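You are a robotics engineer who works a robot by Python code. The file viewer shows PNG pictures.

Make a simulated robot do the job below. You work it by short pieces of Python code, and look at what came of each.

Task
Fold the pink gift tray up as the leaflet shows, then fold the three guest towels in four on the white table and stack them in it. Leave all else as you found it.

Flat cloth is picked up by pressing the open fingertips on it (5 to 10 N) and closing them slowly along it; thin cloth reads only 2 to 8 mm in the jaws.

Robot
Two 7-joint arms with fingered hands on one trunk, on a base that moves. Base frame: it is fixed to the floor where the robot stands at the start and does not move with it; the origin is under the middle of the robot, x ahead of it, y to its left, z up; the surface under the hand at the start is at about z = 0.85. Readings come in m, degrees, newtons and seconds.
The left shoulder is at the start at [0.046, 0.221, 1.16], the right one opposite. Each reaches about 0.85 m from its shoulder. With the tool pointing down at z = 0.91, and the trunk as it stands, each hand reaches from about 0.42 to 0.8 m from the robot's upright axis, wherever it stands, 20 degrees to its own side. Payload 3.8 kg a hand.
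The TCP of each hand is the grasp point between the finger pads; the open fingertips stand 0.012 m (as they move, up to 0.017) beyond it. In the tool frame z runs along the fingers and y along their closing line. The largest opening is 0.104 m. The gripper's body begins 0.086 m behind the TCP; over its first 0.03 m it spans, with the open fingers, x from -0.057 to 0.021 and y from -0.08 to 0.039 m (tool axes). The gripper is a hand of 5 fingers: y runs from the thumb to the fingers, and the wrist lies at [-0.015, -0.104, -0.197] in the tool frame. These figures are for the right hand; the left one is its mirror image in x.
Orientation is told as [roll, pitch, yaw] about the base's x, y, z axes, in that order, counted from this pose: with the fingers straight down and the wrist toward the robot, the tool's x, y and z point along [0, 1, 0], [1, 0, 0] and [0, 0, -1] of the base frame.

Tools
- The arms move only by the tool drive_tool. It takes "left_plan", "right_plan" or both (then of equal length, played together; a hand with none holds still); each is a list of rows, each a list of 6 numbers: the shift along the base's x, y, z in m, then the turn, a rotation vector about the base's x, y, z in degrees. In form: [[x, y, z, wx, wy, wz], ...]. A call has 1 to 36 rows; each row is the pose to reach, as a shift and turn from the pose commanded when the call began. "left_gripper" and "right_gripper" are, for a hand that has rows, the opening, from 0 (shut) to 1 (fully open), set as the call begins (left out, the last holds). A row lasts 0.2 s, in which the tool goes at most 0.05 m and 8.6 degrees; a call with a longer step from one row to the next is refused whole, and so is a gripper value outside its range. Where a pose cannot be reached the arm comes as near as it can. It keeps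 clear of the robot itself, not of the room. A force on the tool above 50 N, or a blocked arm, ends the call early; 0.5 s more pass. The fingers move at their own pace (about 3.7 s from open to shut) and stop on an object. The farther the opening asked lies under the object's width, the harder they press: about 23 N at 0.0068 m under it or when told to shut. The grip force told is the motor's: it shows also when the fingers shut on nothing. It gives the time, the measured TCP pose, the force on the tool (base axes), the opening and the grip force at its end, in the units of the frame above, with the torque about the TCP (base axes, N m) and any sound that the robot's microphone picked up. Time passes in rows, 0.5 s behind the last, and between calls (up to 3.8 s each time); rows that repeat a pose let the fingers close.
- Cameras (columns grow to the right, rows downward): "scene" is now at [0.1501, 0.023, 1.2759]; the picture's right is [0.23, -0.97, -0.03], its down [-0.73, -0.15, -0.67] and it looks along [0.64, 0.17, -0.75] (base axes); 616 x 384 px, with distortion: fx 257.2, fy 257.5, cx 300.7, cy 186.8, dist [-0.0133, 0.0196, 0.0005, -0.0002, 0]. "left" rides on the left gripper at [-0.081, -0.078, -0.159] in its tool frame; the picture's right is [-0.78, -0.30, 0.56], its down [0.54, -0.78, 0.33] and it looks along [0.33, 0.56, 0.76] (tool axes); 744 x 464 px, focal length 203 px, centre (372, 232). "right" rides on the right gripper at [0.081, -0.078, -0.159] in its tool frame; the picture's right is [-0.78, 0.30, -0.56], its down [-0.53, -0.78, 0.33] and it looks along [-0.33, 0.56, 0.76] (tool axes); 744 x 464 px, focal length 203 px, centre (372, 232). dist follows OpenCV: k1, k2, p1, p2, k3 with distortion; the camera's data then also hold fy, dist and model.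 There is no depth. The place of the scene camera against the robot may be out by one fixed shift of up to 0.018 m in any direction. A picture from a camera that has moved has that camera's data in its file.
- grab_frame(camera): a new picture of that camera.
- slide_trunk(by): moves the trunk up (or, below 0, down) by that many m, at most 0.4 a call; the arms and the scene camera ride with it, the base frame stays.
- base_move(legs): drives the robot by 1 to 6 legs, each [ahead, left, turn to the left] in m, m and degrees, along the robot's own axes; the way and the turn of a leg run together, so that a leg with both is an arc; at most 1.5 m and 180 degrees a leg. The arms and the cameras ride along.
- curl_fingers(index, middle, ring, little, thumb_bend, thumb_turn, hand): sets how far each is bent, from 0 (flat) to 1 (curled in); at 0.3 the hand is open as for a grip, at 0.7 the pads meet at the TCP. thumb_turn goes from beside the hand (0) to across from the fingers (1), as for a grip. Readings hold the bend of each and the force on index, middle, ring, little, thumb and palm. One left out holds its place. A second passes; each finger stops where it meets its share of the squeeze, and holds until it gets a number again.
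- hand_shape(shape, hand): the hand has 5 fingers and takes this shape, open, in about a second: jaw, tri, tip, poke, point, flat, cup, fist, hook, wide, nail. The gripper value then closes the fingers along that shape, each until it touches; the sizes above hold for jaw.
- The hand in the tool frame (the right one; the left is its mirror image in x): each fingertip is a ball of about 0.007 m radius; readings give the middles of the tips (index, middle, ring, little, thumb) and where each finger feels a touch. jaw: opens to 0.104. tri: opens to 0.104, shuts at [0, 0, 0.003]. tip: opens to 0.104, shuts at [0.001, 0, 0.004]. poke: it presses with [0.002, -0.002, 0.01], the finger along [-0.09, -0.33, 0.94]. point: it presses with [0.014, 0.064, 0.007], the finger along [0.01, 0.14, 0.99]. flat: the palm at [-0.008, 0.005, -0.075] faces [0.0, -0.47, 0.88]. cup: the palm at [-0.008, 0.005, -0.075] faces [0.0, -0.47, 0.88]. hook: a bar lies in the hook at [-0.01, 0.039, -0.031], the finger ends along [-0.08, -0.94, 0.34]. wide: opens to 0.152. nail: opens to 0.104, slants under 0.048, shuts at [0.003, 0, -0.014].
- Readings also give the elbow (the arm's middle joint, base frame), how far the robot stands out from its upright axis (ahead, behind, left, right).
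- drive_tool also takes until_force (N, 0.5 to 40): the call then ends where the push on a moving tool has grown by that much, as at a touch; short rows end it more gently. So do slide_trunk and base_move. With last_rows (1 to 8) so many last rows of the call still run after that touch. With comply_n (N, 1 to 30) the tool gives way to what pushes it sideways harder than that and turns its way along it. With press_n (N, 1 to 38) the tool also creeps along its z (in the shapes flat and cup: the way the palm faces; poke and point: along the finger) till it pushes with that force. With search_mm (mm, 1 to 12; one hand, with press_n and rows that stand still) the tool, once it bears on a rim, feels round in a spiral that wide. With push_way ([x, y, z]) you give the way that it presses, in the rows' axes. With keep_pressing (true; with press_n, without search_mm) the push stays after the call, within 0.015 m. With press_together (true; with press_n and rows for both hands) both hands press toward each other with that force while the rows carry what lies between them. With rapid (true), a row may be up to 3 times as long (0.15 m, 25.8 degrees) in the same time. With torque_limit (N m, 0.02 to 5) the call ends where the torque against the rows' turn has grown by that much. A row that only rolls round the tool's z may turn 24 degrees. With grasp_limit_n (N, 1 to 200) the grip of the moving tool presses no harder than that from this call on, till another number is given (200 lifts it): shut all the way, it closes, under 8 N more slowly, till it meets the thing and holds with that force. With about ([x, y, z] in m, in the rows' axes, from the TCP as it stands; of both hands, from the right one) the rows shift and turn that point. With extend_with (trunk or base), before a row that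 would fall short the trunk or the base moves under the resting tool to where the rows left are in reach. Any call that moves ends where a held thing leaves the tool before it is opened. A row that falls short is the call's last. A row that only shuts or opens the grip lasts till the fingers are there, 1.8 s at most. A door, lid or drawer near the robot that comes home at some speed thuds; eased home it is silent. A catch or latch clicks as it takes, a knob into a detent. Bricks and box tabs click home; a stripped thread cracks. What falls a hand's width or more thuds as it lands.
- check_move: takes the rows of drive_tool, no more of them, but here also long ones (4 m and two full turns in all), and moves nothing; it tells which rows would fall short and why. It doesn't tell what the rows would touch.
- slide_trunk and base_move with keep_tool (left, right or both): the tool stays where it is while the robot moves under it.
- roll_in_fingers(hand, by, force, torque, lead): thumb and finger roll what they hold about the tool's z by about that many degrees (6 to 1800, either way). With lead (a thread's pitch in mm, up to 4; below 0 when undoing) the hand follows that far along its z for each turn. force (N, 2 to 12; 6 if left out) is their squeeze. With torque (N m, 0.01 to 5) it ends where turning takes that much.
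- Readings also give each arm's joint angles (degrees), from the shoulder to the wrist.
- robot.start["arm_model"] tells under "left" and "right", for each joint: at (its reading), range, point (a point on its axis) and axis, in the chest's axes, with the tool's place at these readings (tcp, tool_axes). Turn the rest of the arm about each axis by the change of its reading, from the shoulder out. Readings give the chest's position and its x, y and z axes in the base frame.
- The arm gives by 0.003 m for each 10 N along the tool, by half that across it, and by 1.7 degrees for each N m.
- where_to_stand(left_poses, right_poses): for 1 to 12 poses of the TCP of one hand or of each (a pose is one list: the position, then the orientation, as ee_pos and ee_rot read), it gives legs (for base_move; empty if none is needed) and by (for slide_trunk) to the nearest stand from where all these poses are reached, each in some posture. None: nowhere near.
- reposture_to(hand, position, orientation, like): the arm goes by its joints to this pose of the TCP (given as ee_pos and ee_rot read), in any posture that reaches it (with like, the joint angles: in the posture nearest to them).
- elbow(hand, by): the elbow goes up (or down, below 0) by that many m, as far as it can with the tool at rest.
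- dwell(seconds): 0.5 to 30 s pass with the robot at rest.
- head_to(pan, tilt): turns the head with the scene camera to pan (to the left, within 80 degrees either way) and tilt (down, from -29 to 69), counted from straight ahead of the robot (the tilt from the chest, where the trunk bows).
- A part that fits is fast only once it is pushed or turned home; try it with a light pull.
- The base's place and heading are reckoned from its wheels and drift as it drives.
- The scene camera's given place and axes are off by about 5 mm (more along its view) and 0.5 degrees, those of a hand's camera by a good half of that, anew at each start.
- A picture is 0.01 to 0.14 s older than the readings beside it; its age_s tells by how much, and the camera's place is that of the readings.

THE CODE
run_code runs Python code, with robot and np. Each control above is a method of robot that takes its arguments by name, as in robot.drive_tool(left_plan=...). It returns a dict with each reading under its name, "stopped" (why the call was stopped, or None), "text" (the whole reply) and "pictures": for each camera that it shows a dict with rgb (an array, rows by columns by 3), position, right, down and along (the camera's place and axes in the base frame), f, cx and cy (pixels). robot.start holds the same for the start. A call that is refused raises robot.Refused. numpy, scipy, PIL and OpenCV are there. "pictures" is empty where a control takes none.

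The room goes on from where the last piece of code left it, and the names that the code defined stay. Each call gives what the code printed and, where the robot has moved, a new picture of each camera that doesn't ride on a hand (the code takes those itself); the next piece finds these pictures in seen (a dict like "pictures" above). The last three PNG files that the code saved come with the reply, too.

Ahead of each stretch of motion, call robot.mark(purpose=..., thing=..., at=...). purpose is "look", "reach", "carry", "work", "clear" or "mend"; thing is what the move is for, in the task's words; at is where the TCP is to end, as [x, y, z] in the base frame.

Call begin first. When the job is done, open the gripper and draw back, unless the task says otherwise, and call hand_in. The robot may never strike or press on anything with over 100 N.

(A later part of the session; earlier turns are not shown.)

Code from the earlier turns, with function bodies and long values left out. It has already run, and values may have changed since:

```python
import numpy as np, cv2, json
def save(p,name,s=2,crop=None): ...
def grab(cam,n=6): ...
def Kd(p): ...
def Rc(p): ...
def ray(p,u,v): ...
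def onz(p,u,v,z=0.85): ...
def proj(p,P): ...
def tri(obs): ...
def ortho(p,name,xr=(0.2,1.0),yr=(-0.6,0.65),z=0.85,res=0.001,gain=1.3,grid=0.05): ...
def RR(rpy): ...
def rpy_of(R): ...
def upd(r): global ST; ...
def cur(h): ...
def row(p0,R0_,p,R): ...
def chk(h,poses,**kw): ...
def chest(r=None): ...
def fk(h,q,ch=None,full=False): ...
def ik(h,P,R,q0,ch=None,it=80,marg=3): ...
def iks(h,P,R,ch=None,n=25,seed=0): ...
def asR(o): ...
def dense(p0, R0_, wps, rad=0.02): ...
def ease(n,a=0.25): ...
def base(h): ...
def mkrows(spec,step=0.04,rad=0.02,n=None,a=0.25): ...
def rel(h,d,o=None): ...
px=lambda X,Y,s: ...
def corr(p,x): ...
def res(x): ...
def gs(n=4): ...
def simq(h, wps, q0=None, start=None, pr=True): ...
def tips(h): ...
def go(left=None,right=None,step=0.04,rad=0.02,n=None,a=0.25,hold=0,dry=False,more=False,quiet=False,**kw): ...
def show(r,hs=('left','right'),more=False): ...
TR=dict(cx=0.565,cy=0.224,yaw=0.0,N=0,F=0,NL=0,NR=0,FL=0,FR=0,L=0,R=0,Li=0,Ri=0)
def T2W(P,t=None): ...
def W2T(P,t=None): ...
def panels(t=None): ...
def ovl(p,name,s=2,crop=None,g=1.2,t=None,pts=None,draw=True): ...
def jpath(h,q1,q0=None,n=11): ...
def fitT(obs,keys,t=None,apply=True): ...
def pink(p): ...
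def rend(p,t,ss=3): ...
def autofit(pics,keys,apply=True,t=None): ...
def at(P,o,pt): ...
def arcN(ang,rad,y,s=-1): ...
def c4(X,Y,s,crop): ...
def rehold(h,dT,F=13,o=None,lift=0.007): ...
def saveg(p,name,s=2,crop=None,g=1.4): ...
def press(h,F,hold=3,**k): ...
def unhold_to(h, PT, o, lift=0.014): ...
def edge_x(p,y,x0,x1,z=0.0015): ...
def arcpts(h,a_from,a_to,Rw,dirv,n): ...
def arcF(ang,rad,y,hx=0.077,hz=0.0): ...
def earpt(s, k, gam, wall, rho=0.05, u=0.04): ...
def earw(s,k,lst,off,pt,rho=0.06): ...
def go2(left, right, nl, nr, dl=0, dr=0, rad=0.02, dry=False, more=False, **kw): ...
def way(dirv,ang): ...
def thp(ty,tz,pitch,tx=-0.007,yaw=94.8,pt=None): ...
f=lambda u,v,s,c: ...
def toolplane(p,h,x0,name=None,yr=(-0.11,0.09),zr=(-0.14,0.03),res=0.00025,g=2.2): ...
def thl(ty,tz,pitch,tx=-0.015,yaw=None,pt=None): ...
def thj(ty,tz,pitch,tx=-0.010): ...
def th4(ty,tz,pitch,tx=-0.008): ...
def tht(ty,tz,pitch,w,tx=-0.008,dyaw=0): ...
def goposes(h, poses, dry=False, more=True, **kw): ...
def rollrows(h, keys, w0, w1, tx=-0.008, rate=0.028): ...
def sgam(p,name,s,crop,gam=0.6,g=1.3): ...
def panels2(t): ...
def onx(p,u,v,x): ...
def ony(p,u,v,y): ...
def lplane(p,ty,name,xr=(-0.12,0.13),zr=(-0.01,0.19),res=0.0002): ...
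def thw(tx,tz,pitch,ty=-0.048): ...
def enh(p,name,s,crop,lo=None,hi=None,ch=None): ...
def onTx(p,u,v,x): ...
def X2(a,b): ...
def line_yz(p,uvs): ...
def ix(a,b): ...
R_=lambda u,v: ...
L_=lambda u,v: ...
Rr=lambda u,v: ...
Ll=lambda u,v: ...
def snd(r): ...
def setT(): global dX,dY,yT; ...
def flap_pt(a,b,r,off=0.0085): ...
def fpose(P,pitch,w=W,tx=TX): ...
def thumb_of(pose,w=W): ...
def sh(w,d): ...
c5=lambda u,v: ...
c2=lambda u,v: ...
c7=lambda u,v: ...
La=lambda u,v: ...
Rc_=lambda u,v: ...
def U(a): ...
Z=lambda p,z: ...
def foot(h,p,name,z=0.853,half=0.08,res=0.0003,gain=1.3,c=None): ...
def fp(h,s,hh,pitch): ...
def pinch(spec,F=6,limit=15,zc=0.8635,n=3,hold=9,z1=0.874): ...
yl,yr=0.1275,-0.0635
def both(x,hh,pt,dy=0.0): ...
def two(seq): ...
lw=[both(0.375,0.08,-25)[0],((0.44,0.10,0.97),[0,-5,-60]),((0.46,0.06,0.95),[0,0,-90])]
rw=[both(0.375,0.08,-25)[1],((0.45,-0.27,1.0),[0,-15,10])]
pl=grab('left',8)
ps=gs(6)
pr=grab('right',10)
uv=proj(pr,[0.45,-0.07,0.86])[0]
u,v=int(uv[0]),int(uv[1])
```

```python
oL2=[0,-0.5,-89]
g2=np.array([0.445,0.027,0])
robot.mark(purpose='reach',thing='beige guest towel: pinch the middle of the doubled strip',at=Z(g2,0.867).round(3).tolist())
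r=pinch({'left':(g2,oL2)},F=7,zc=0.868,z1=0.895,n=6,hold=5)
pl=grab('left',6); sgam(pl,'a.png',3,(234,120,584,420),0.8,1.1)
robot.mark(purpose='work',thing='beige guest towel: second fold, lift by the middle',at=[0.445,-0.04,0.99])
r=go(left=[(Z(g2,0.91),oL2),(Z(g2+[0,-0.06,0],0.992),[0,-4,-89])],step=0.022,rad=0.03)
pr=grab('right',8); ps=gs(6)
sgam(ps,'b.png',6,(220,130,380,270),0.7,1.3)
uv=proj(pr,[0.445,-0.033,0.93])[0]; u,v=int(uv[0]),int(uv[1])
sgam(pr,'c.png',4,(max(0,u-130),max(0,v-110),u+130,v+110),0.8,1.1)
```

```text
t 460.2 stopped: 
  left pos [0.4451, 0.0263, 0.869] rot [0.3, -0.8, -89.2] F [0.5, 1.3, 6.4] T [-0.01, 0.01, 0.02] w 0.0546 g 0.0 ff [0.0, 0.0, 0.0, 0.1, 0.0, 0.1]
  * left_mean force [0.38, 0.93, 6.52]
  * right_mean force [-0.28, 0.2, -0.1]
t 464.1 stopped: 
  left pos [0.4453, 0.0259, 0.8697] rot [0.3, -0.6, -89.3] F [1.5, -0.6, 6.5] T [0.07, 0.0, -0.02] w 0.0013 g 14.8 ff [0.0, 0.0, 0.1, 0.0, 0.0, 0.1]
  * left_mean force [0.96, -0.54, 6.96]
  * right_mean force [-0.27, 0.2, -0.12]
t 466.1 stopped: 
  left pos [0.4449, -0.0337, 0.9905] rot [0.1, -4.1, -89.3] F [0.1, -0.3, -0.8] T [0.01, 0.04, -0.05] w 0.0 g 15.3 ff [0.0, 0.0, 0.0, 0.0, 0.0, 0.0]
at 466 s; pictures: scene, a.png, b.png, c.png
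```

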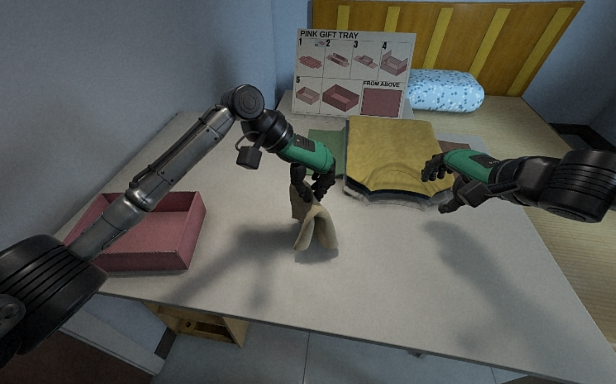

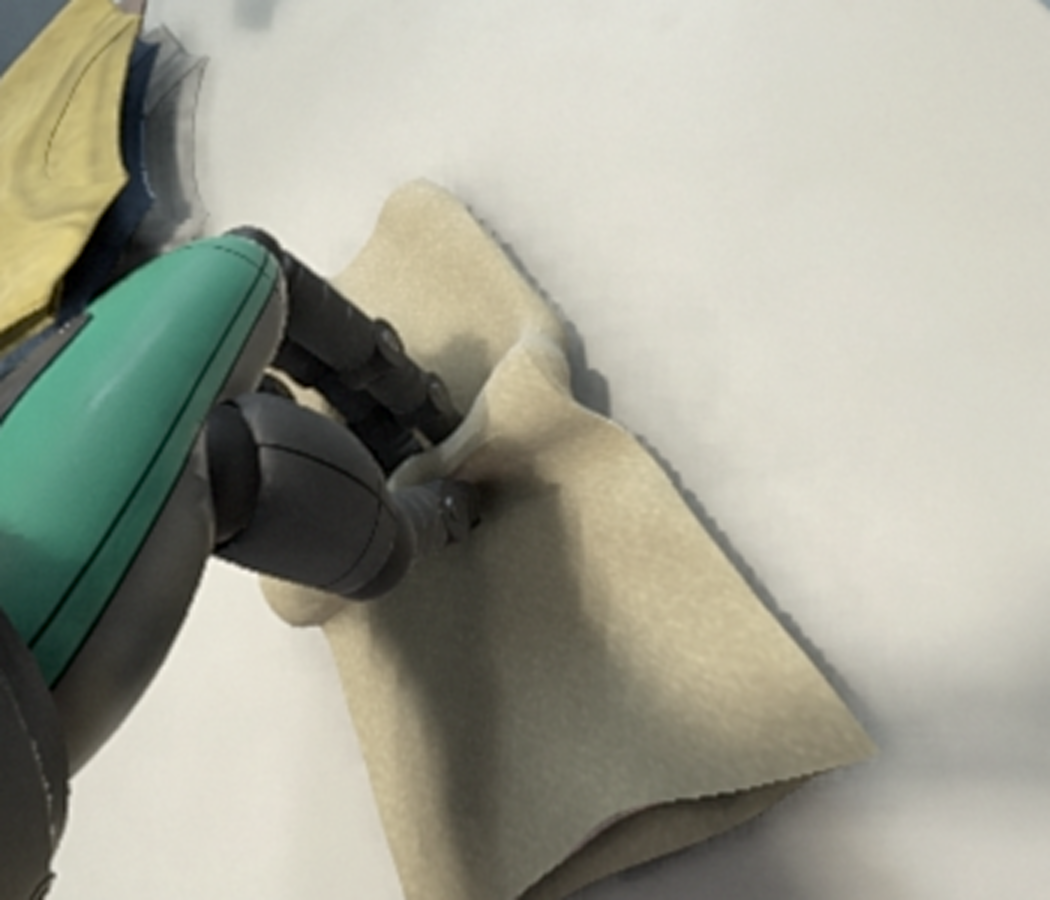

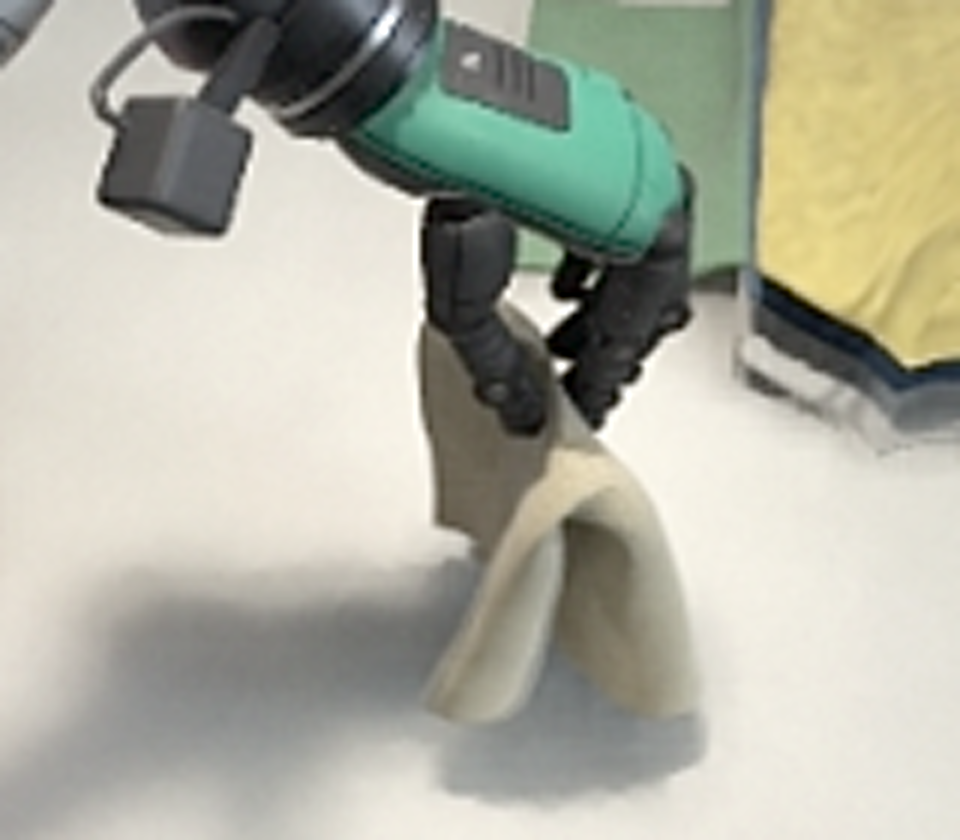

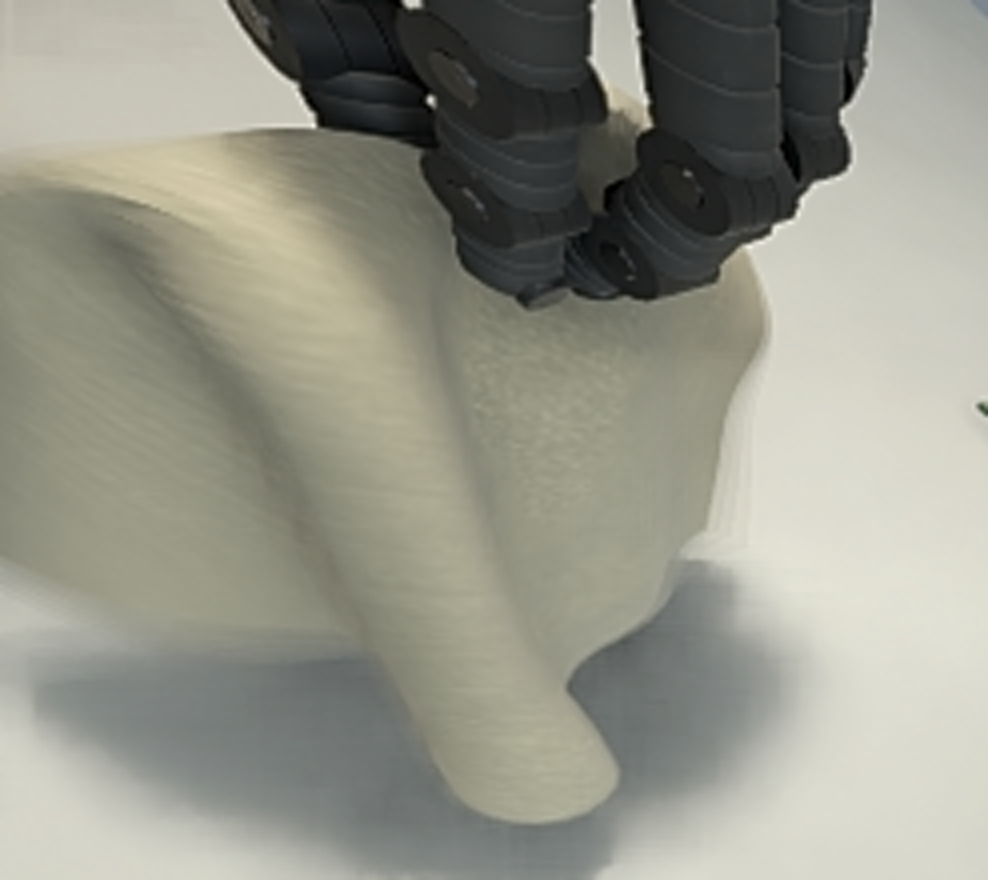

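```python
pr=grab('right',8); ps=gs(8); pl=grab('left',8)
sgam(ps,'b.png',9,(260,170,370,275),0.7,1.3)
sgam(pr,'c.png',3,(20,20,340,320),0.8,1.1)
sgam(pl,'a.png',4,(280,170,540,400),0.8,1.1)
```

```text
at 470 s; pictures: b.png, c.png, a.png
```

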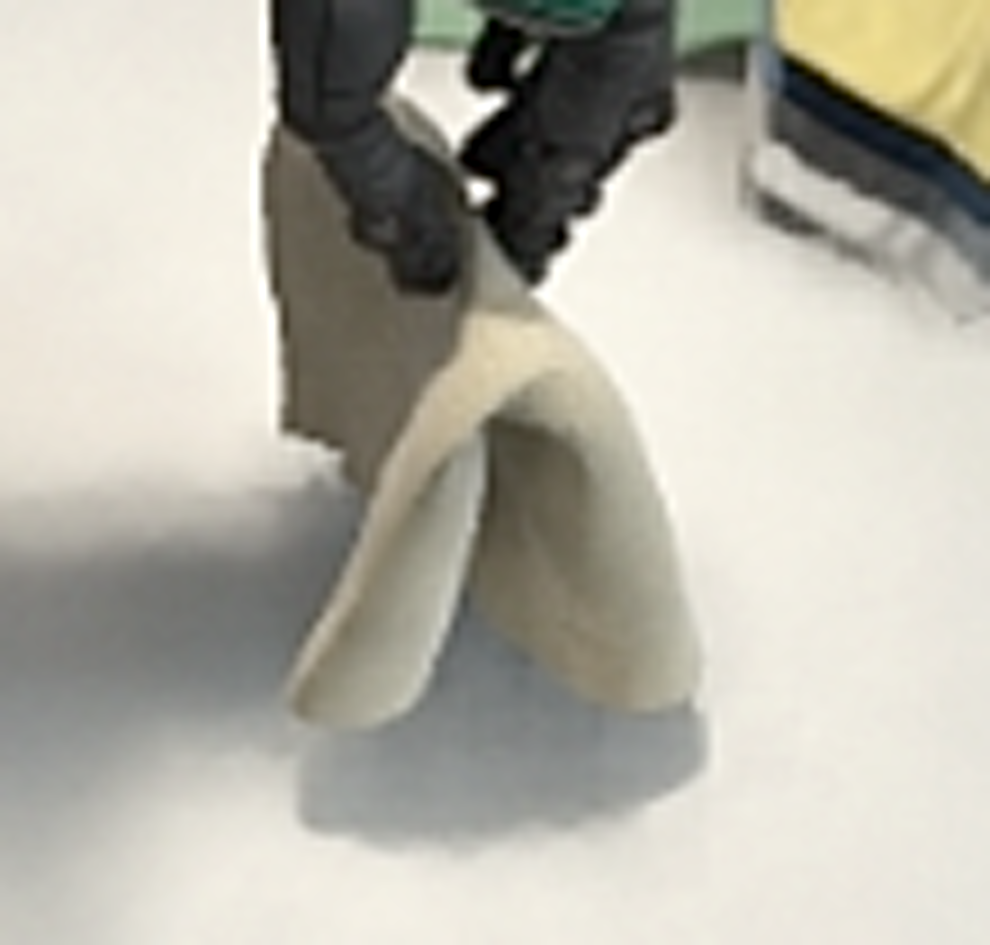

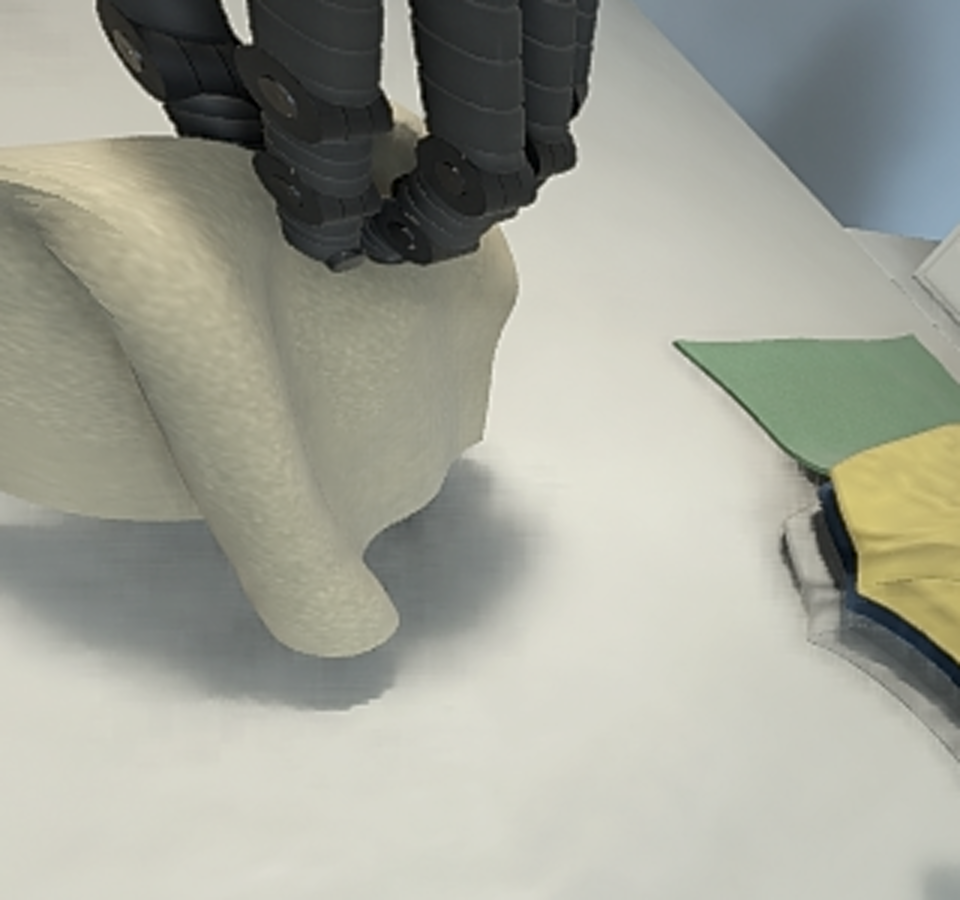

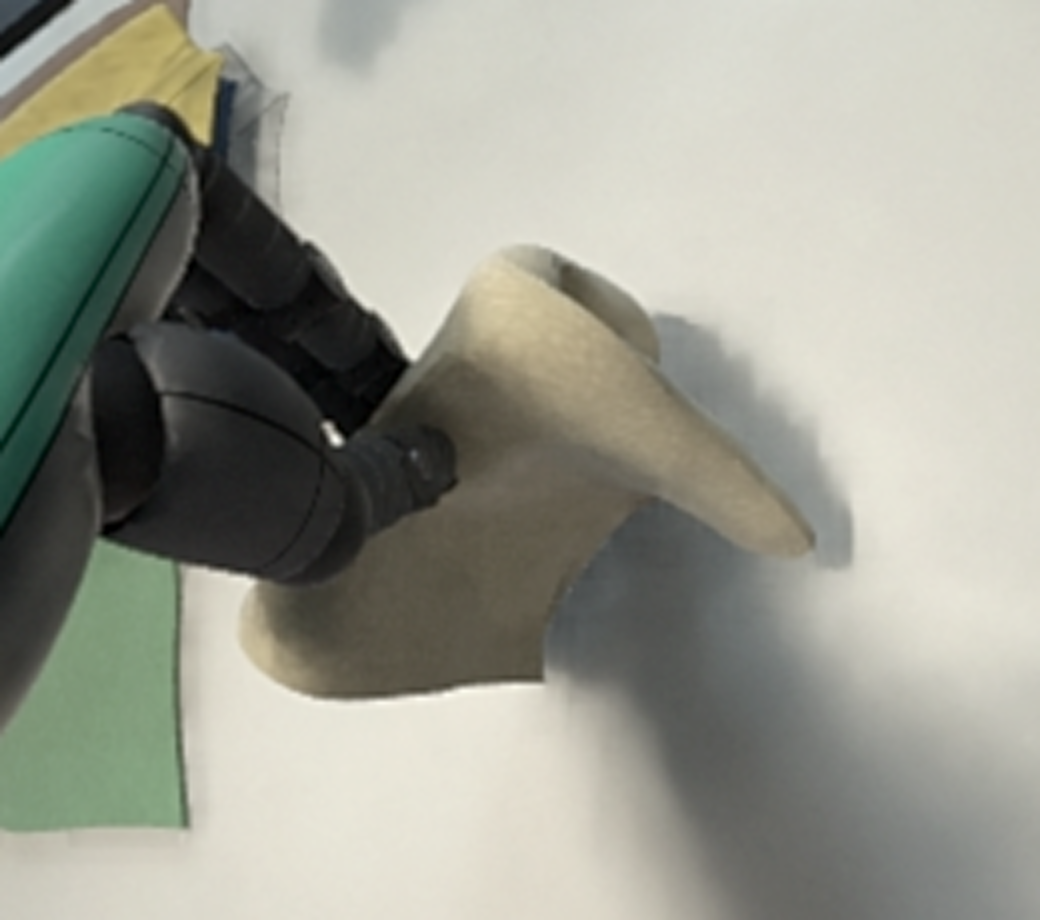

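```python
lw=[((0.452,-0.010,0.962),[0,-6,-89]),((0.472,0.055,0.905),[0,-14,-89]),((0.483,0.09,0.884),[0,-20,-89]),((0.492,0.12,0.880),[0,-22,-89])]
simq('left',lw)
robot.mark(purpose='work',thing='beige guest towel: second fold, lay it down in four',at=[0.492,0.12,0.88])
r=go(left=lw,step=0.016,rad=0.03)
pr=grab('right',8); ps=gs(8); pl=grab('left',8)
ortho(ps,'b.png',xr=(0.35,0.62),yr=(-0.1,0.25),z=0.86,res=0.0004,gain=1.5)
uv=proj(pr,[0.48,0.05,0.87])[0]; u,v=int(uv[0]),int(uv[1])
sgam(pr,'c.png',5,(max(0,u-100),max(0,v-90),u+100,v+90),0.8,1.1)
sgam(pl,'a.png',4,(280,150,540,380),0.8,1.1)
```

```text
[ 0.452 -0.01   0.962] [ -0.  -6. -89.] q [ 45.  20. -41.  88.  74. -79. -47.] elb [0.21 0.3  1.06] err 0.0
[0.472 0.055 0.905] [ -0. -14. -89.] q [ 38.  25. -35.  79.  84. -75. -67.] elb [0.18 0.33 1.05] err 0.0
[0.483 0.09  0.884] [ -0. -20. -89.] q [ 37.  25. -30.  70.  92. -76. -79.] elb [0.18 0.33 1.05] err 0.0
[0.492 0.12  0.88 ] [  0. -22. -89.] q [ 38.  26. -28.  64.  95. -79. -84.] elb [0.18 0.34 1.05] err 0.0
t 473.0 stopped: 
  left pos [0.4918, 0.1199, 0.8781] rot [0.3, -21.7, -89.4] F [-0.3, -1.2, 0.7] T [0.04, 0.0, -0.01] w 0.0 g 14.7 ff [0.0, 0.0, 0.1, 0.1, 0.1, 0.1]
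at 473 s; pictures: scene, b.png, c.png, a.png
```

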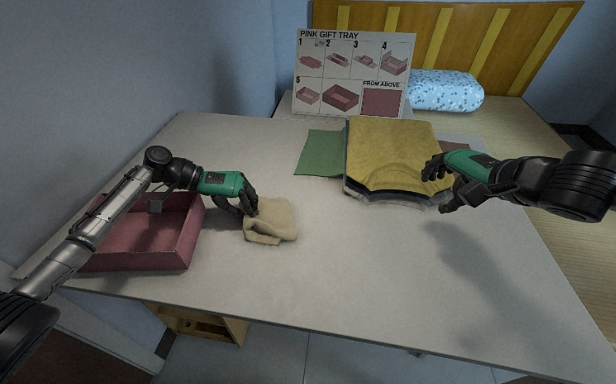

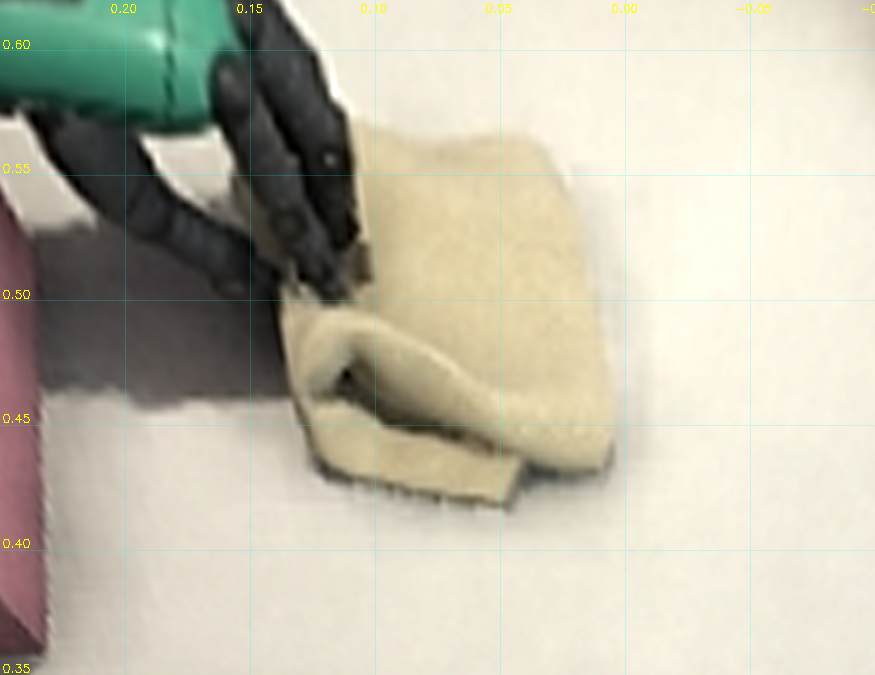

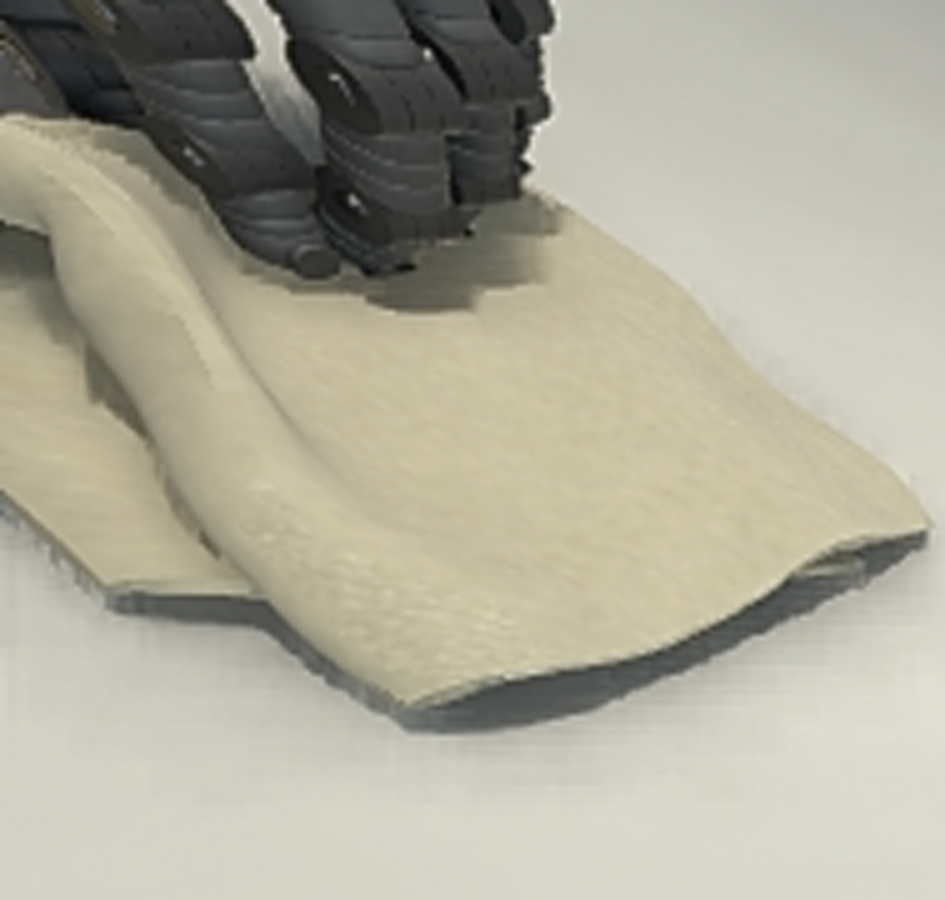

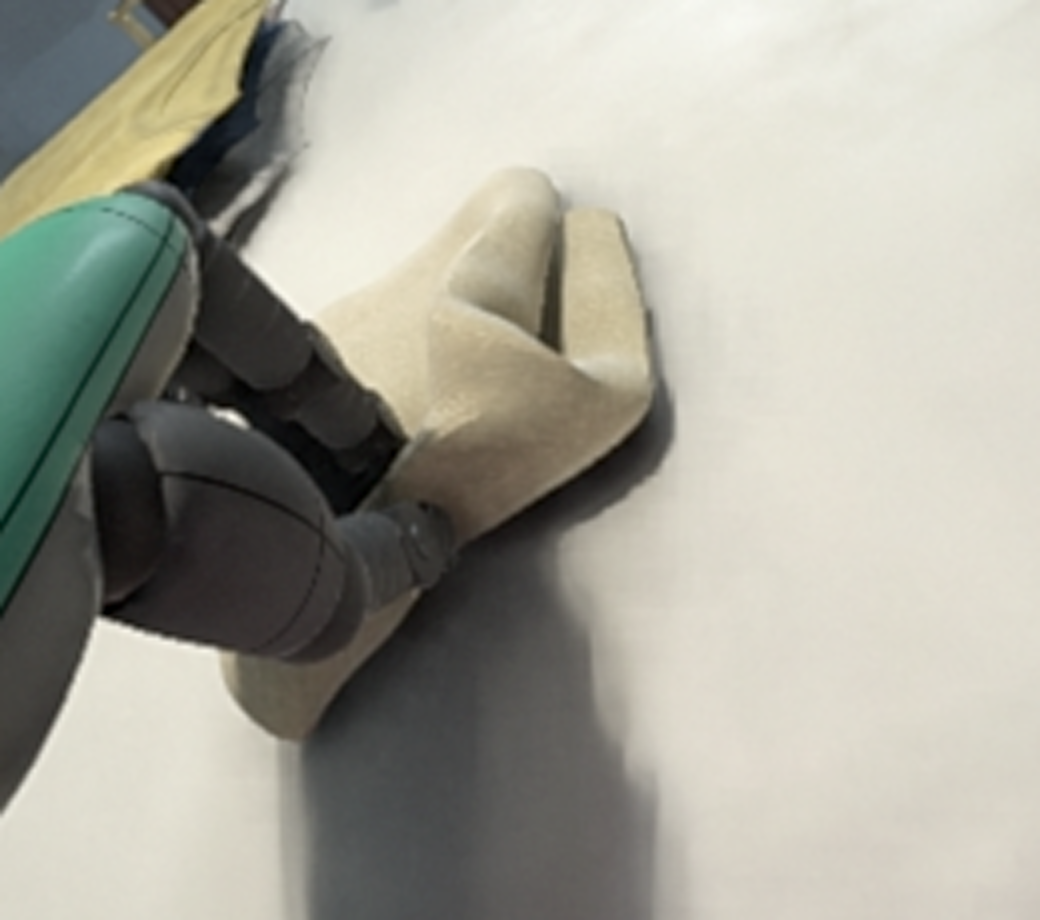

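```python
robot.mark(purpose='clear',thing='beige guest towel: stroke the ridge flat and let go',at=[0.492,0.17,0.91])
o=lambda p:[0,p,-89]
poses=[((0.492,0.122,0.880),o(-18)),((0.492,0.126,0.881),o(-12)),((0.492,0.132,0.881),o(-7)),((0.492,0.141,0.880),o(-4)),((0.492,0.152,0.879),o(-2)),((0.492,0.163,0.879),o(0)),((0.492,0.173,0.881),o(0)),((0.492,0.178,0.892),o(0)),((0.492,0.176,0.91),o(0)),((0.492,0.17,0.925),o(0))]
r=goposes('left',poses,left_gripper=0.42,more=False)
pr=grab('right',8); ps=gs(8); pl=grab('left',8)
ortho(ps,'b.png',xr=(0.35,0.62),yr=(-0.05,0.25),z=0.86,res=0.0003,gain=1.5)
uv=proj(pr,[0.48,0.07,0.87])[0]; u,v=int(uv[0]),int(uv[1])
sgam(pr,'c.png',6,(max(0,u-90),max(0,v-75),u+90,v+75),0.8,1.1)
sgam(pl,'a.png',4,(280,110,540,340),0.8,1.1)
```

```text
t 475.4 stopped: 
  left pos [0.4916, 0.1704, 0.9231] rot [-0.2, 0.3, -89.3] F [0.3, -0.5, -0.7] T [0.04, 0.06, -0.03] w 0.0419 g 0.0 ff [0.1, 0.1, 0.1, 0.0, 0.0, 0.0]
at 475 s; pictures: scene, b.png, c.png, a.png
```

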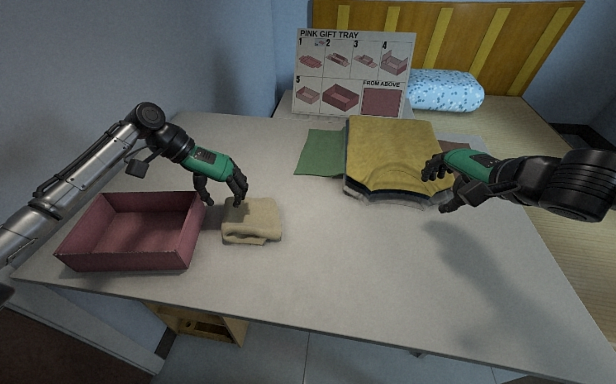

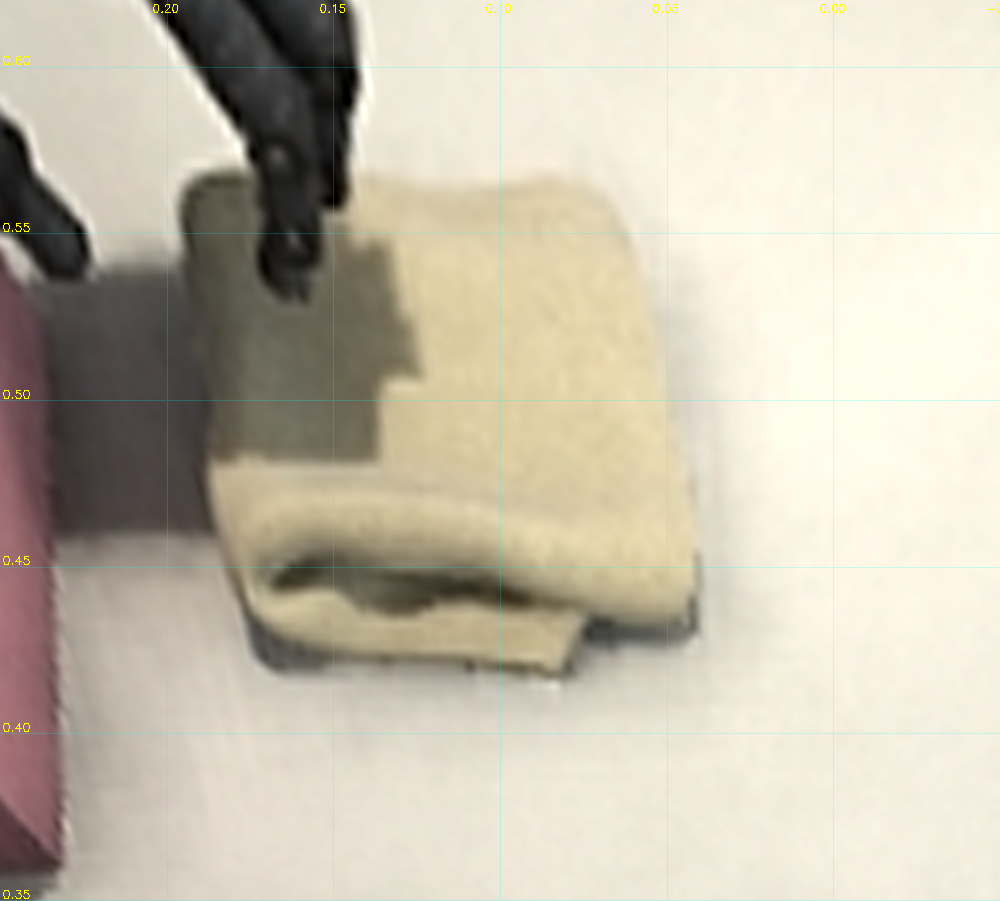

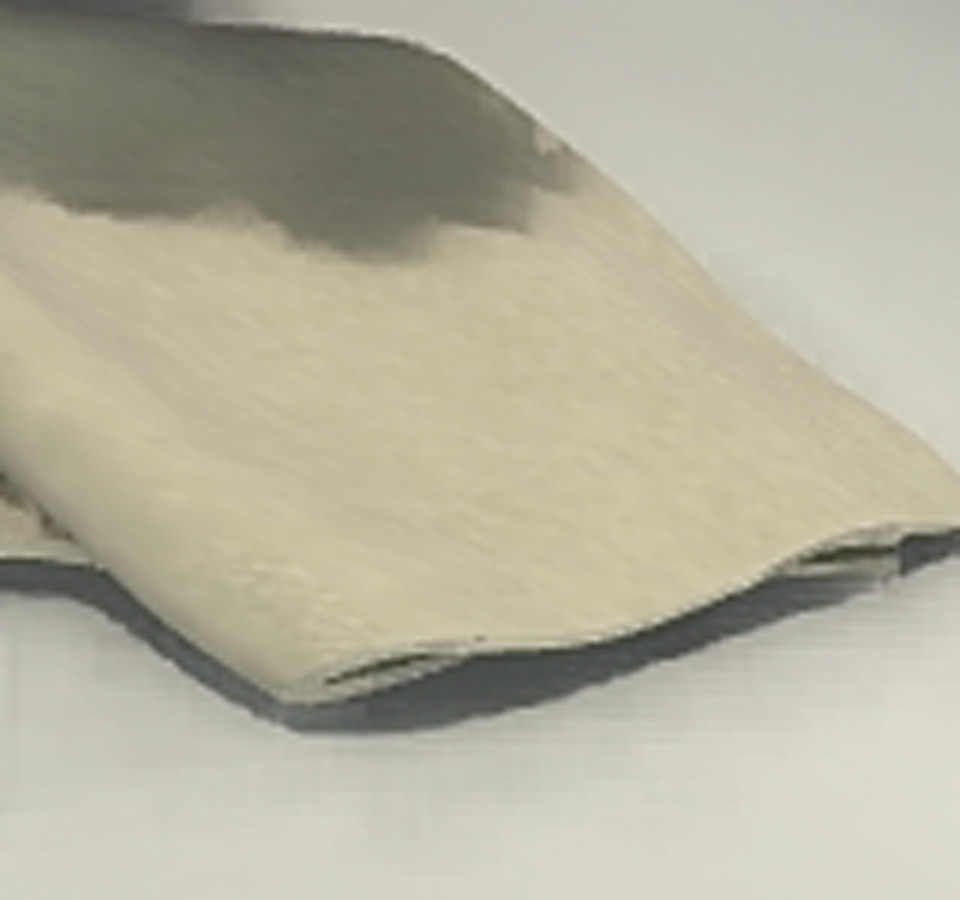

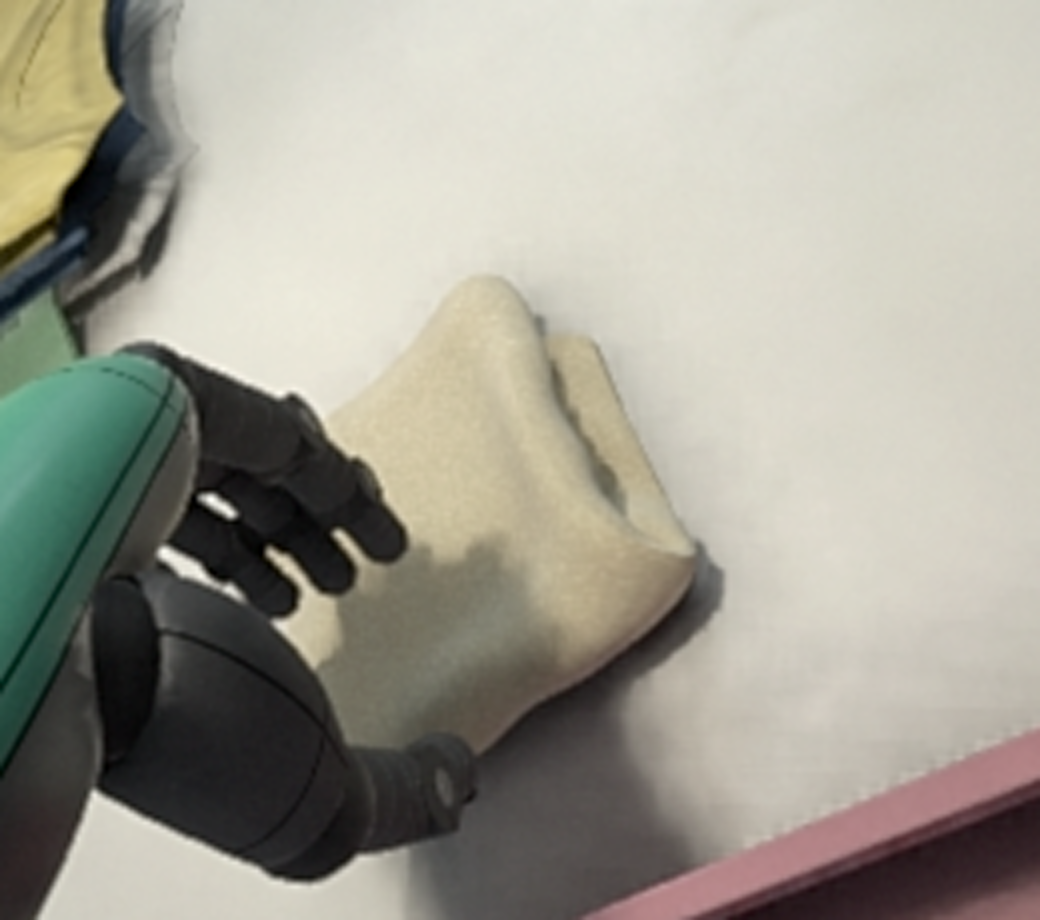

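```python
Lq=lambda u,v:(280+u/4-.5,110+v/4-.5)
for uv,z in (((695,550),0.865),((595,338),0.856),((490,275),0.868),((520,715),0.865)): print(onz(pl,*Lq(*uv),z).round(4))
Sq=lambda x,y:proj(ps,[x,y,0.86])[0]
print('tri near crease corner',tri([(pl,Lq(690,552)),(ps,Sq(0.437,0.174))]) if False else '')
sgam(ps,'b0.png',7,(45,180,215,285),0.7,1.3)
ortho(pl,'a.png',xr=(0.35,0.62),yr=(0.0,0.3),z=0.865,res=0.0003,gain=1.0)
```

```text
[0.4238 0.1665 0.865 ]
[0.4162 0.0841 0.856 ]
[0.4337 0.0451 0.868 ]
[0.4872 0.1842 0.865 ]
tri near crease corner
at 475 s; pictures: b0.png, a.png
```

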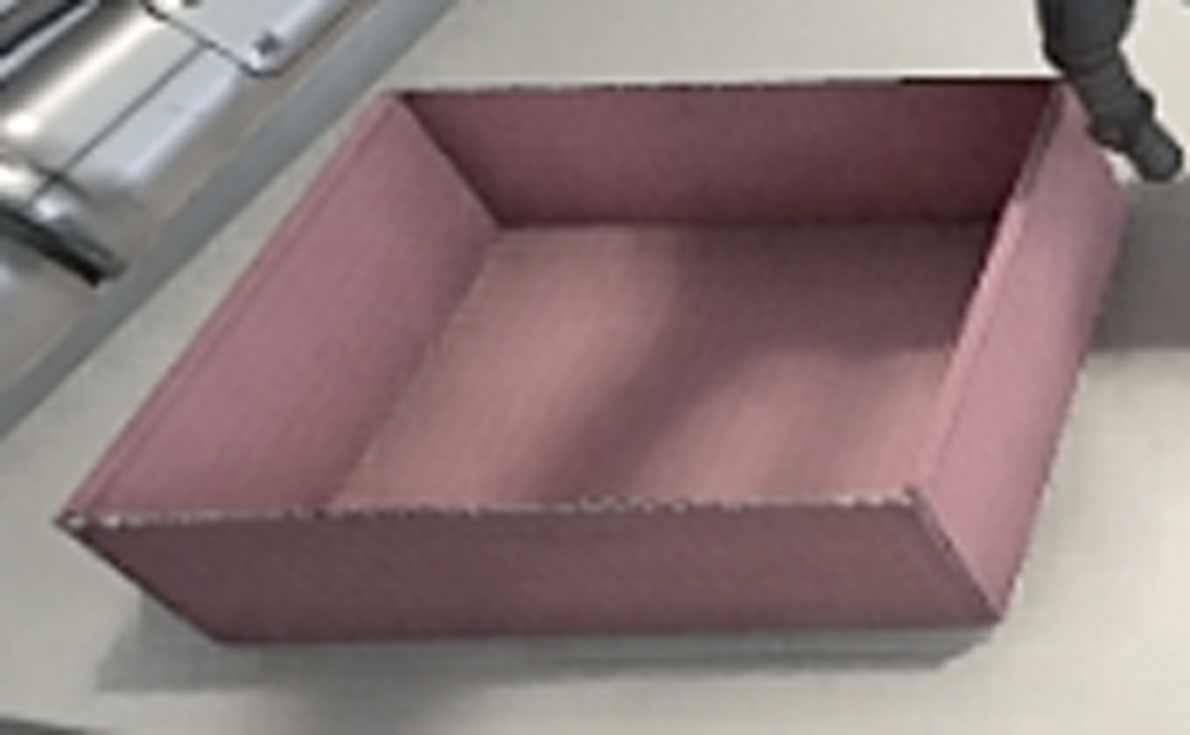

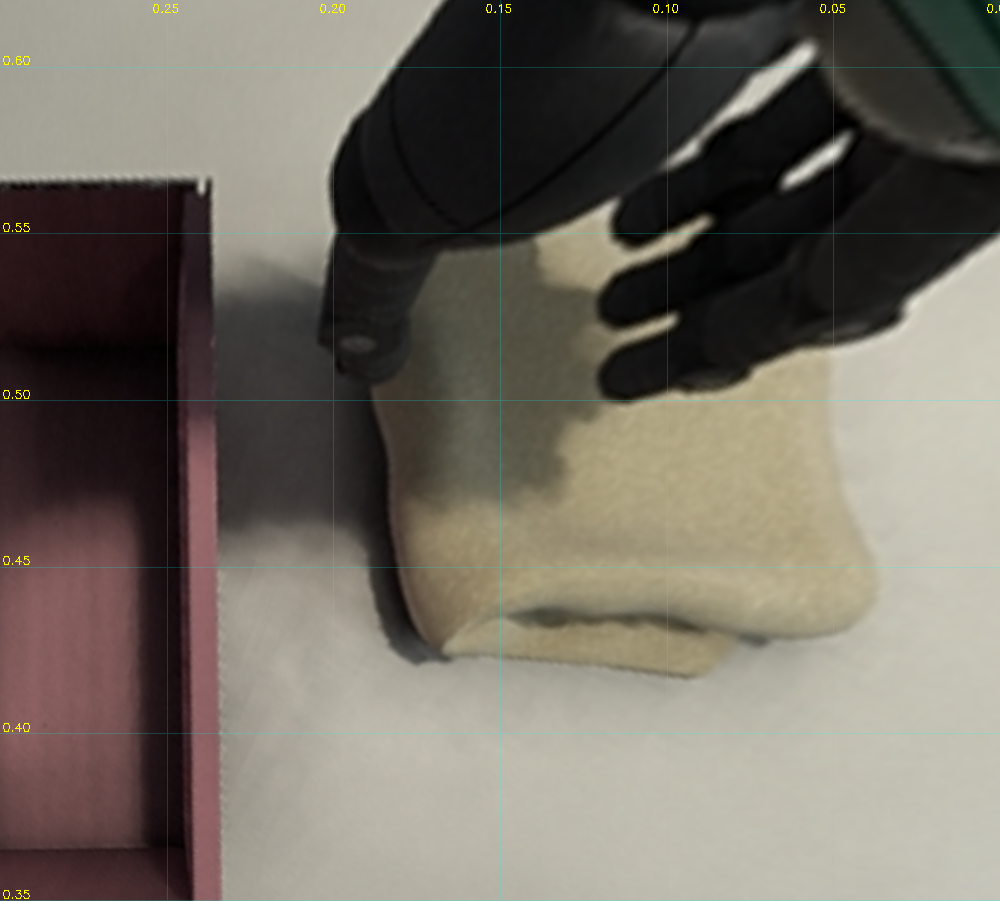

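```python
c7=lambda u,v:(45+u/7-.5,180+v/7-.5)
obs=[(ps,c7(222,645),'N',0),(ps,c7(55,520),'N',1),(ps,c7(997,622),'N',3),(ps,c7(912,492),'N',2),(ps,c7(385,92),'F',1),(ps,c7(1065,78),'F',2)]
TR.update(cx=0.445,cy=0.35,yaw=0)
fitT(obs,['cx','cy','yaw','N','F']); setT()
print('L frame near-right top',W2T(onz(pl,*proj(pl,[0.365,0.243,0.865])[0],0.852)))
g3=np.array([0.484,0.165,0]); o3=[0,-5,-86]
robot.mark(purpose='reach',thing='beige guest towel: pinch its closed edge',at=Z(g3,0.868).round(3).tolist())
r=pinch({'left':(g3,o3)},F=7,zc=0.869,z1=0.895,n=5,hold=5)
pl=grab('left',6); sgam(pl,'a.png',3,(234,120,584,420),0.8,1.1)
ps=gs(6); sgam(ps,'b.png',8,(180,160,310,265),0.7,1.3)
```

```text
{'cx': np.float64(0.4422), 'cy': np.float64(0.3558), 'yaw': np.float64(2.0247), 'N': np.float64(89.5881), 'F': np.float64(89.4632)} res [ 0.2  0.2  0.3  0.1 -0.5 -0.2 -0.1  0.1  0.1  0.2 -0.  -0.2]
L frame near-right top [-0.0838497  -0.11017862  0.002     ]
t 477.6 stopped: 
  left pos [0.4836, 0.164, 0.8703] rot [0.1, -5.2, -86.2] F [-0.4, -0.5, 6.2] T [-0.15, 0.03, -0.06] w 0.0429 g 0.1 ff [0.0, 0.0, 0.0, 0.1, 0.0, 0.0]
  * left_mean force [0.35, -0.42, 5.75]
  * right_mean force [-0.23, 0.18, -0.2]
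t 480.7 stopped: 
  left pos [0.4846, 0.1634, 0.8726] rot [0.5, -5.2, -86.3] F [1.7, -1.0, 6.0] T [-0.05, 0.0, -0.04] w 0.0065 g 14.8 ff [0.1, 0.0, 0.0, 0.1, 0.1, 0.0]
  * left_mean force [1.56, -1.24, 7.64]
  * right_mean force [-0.22, 0.17, -0.21]
at 481 s; pictures: scene, a.png, b.png
```

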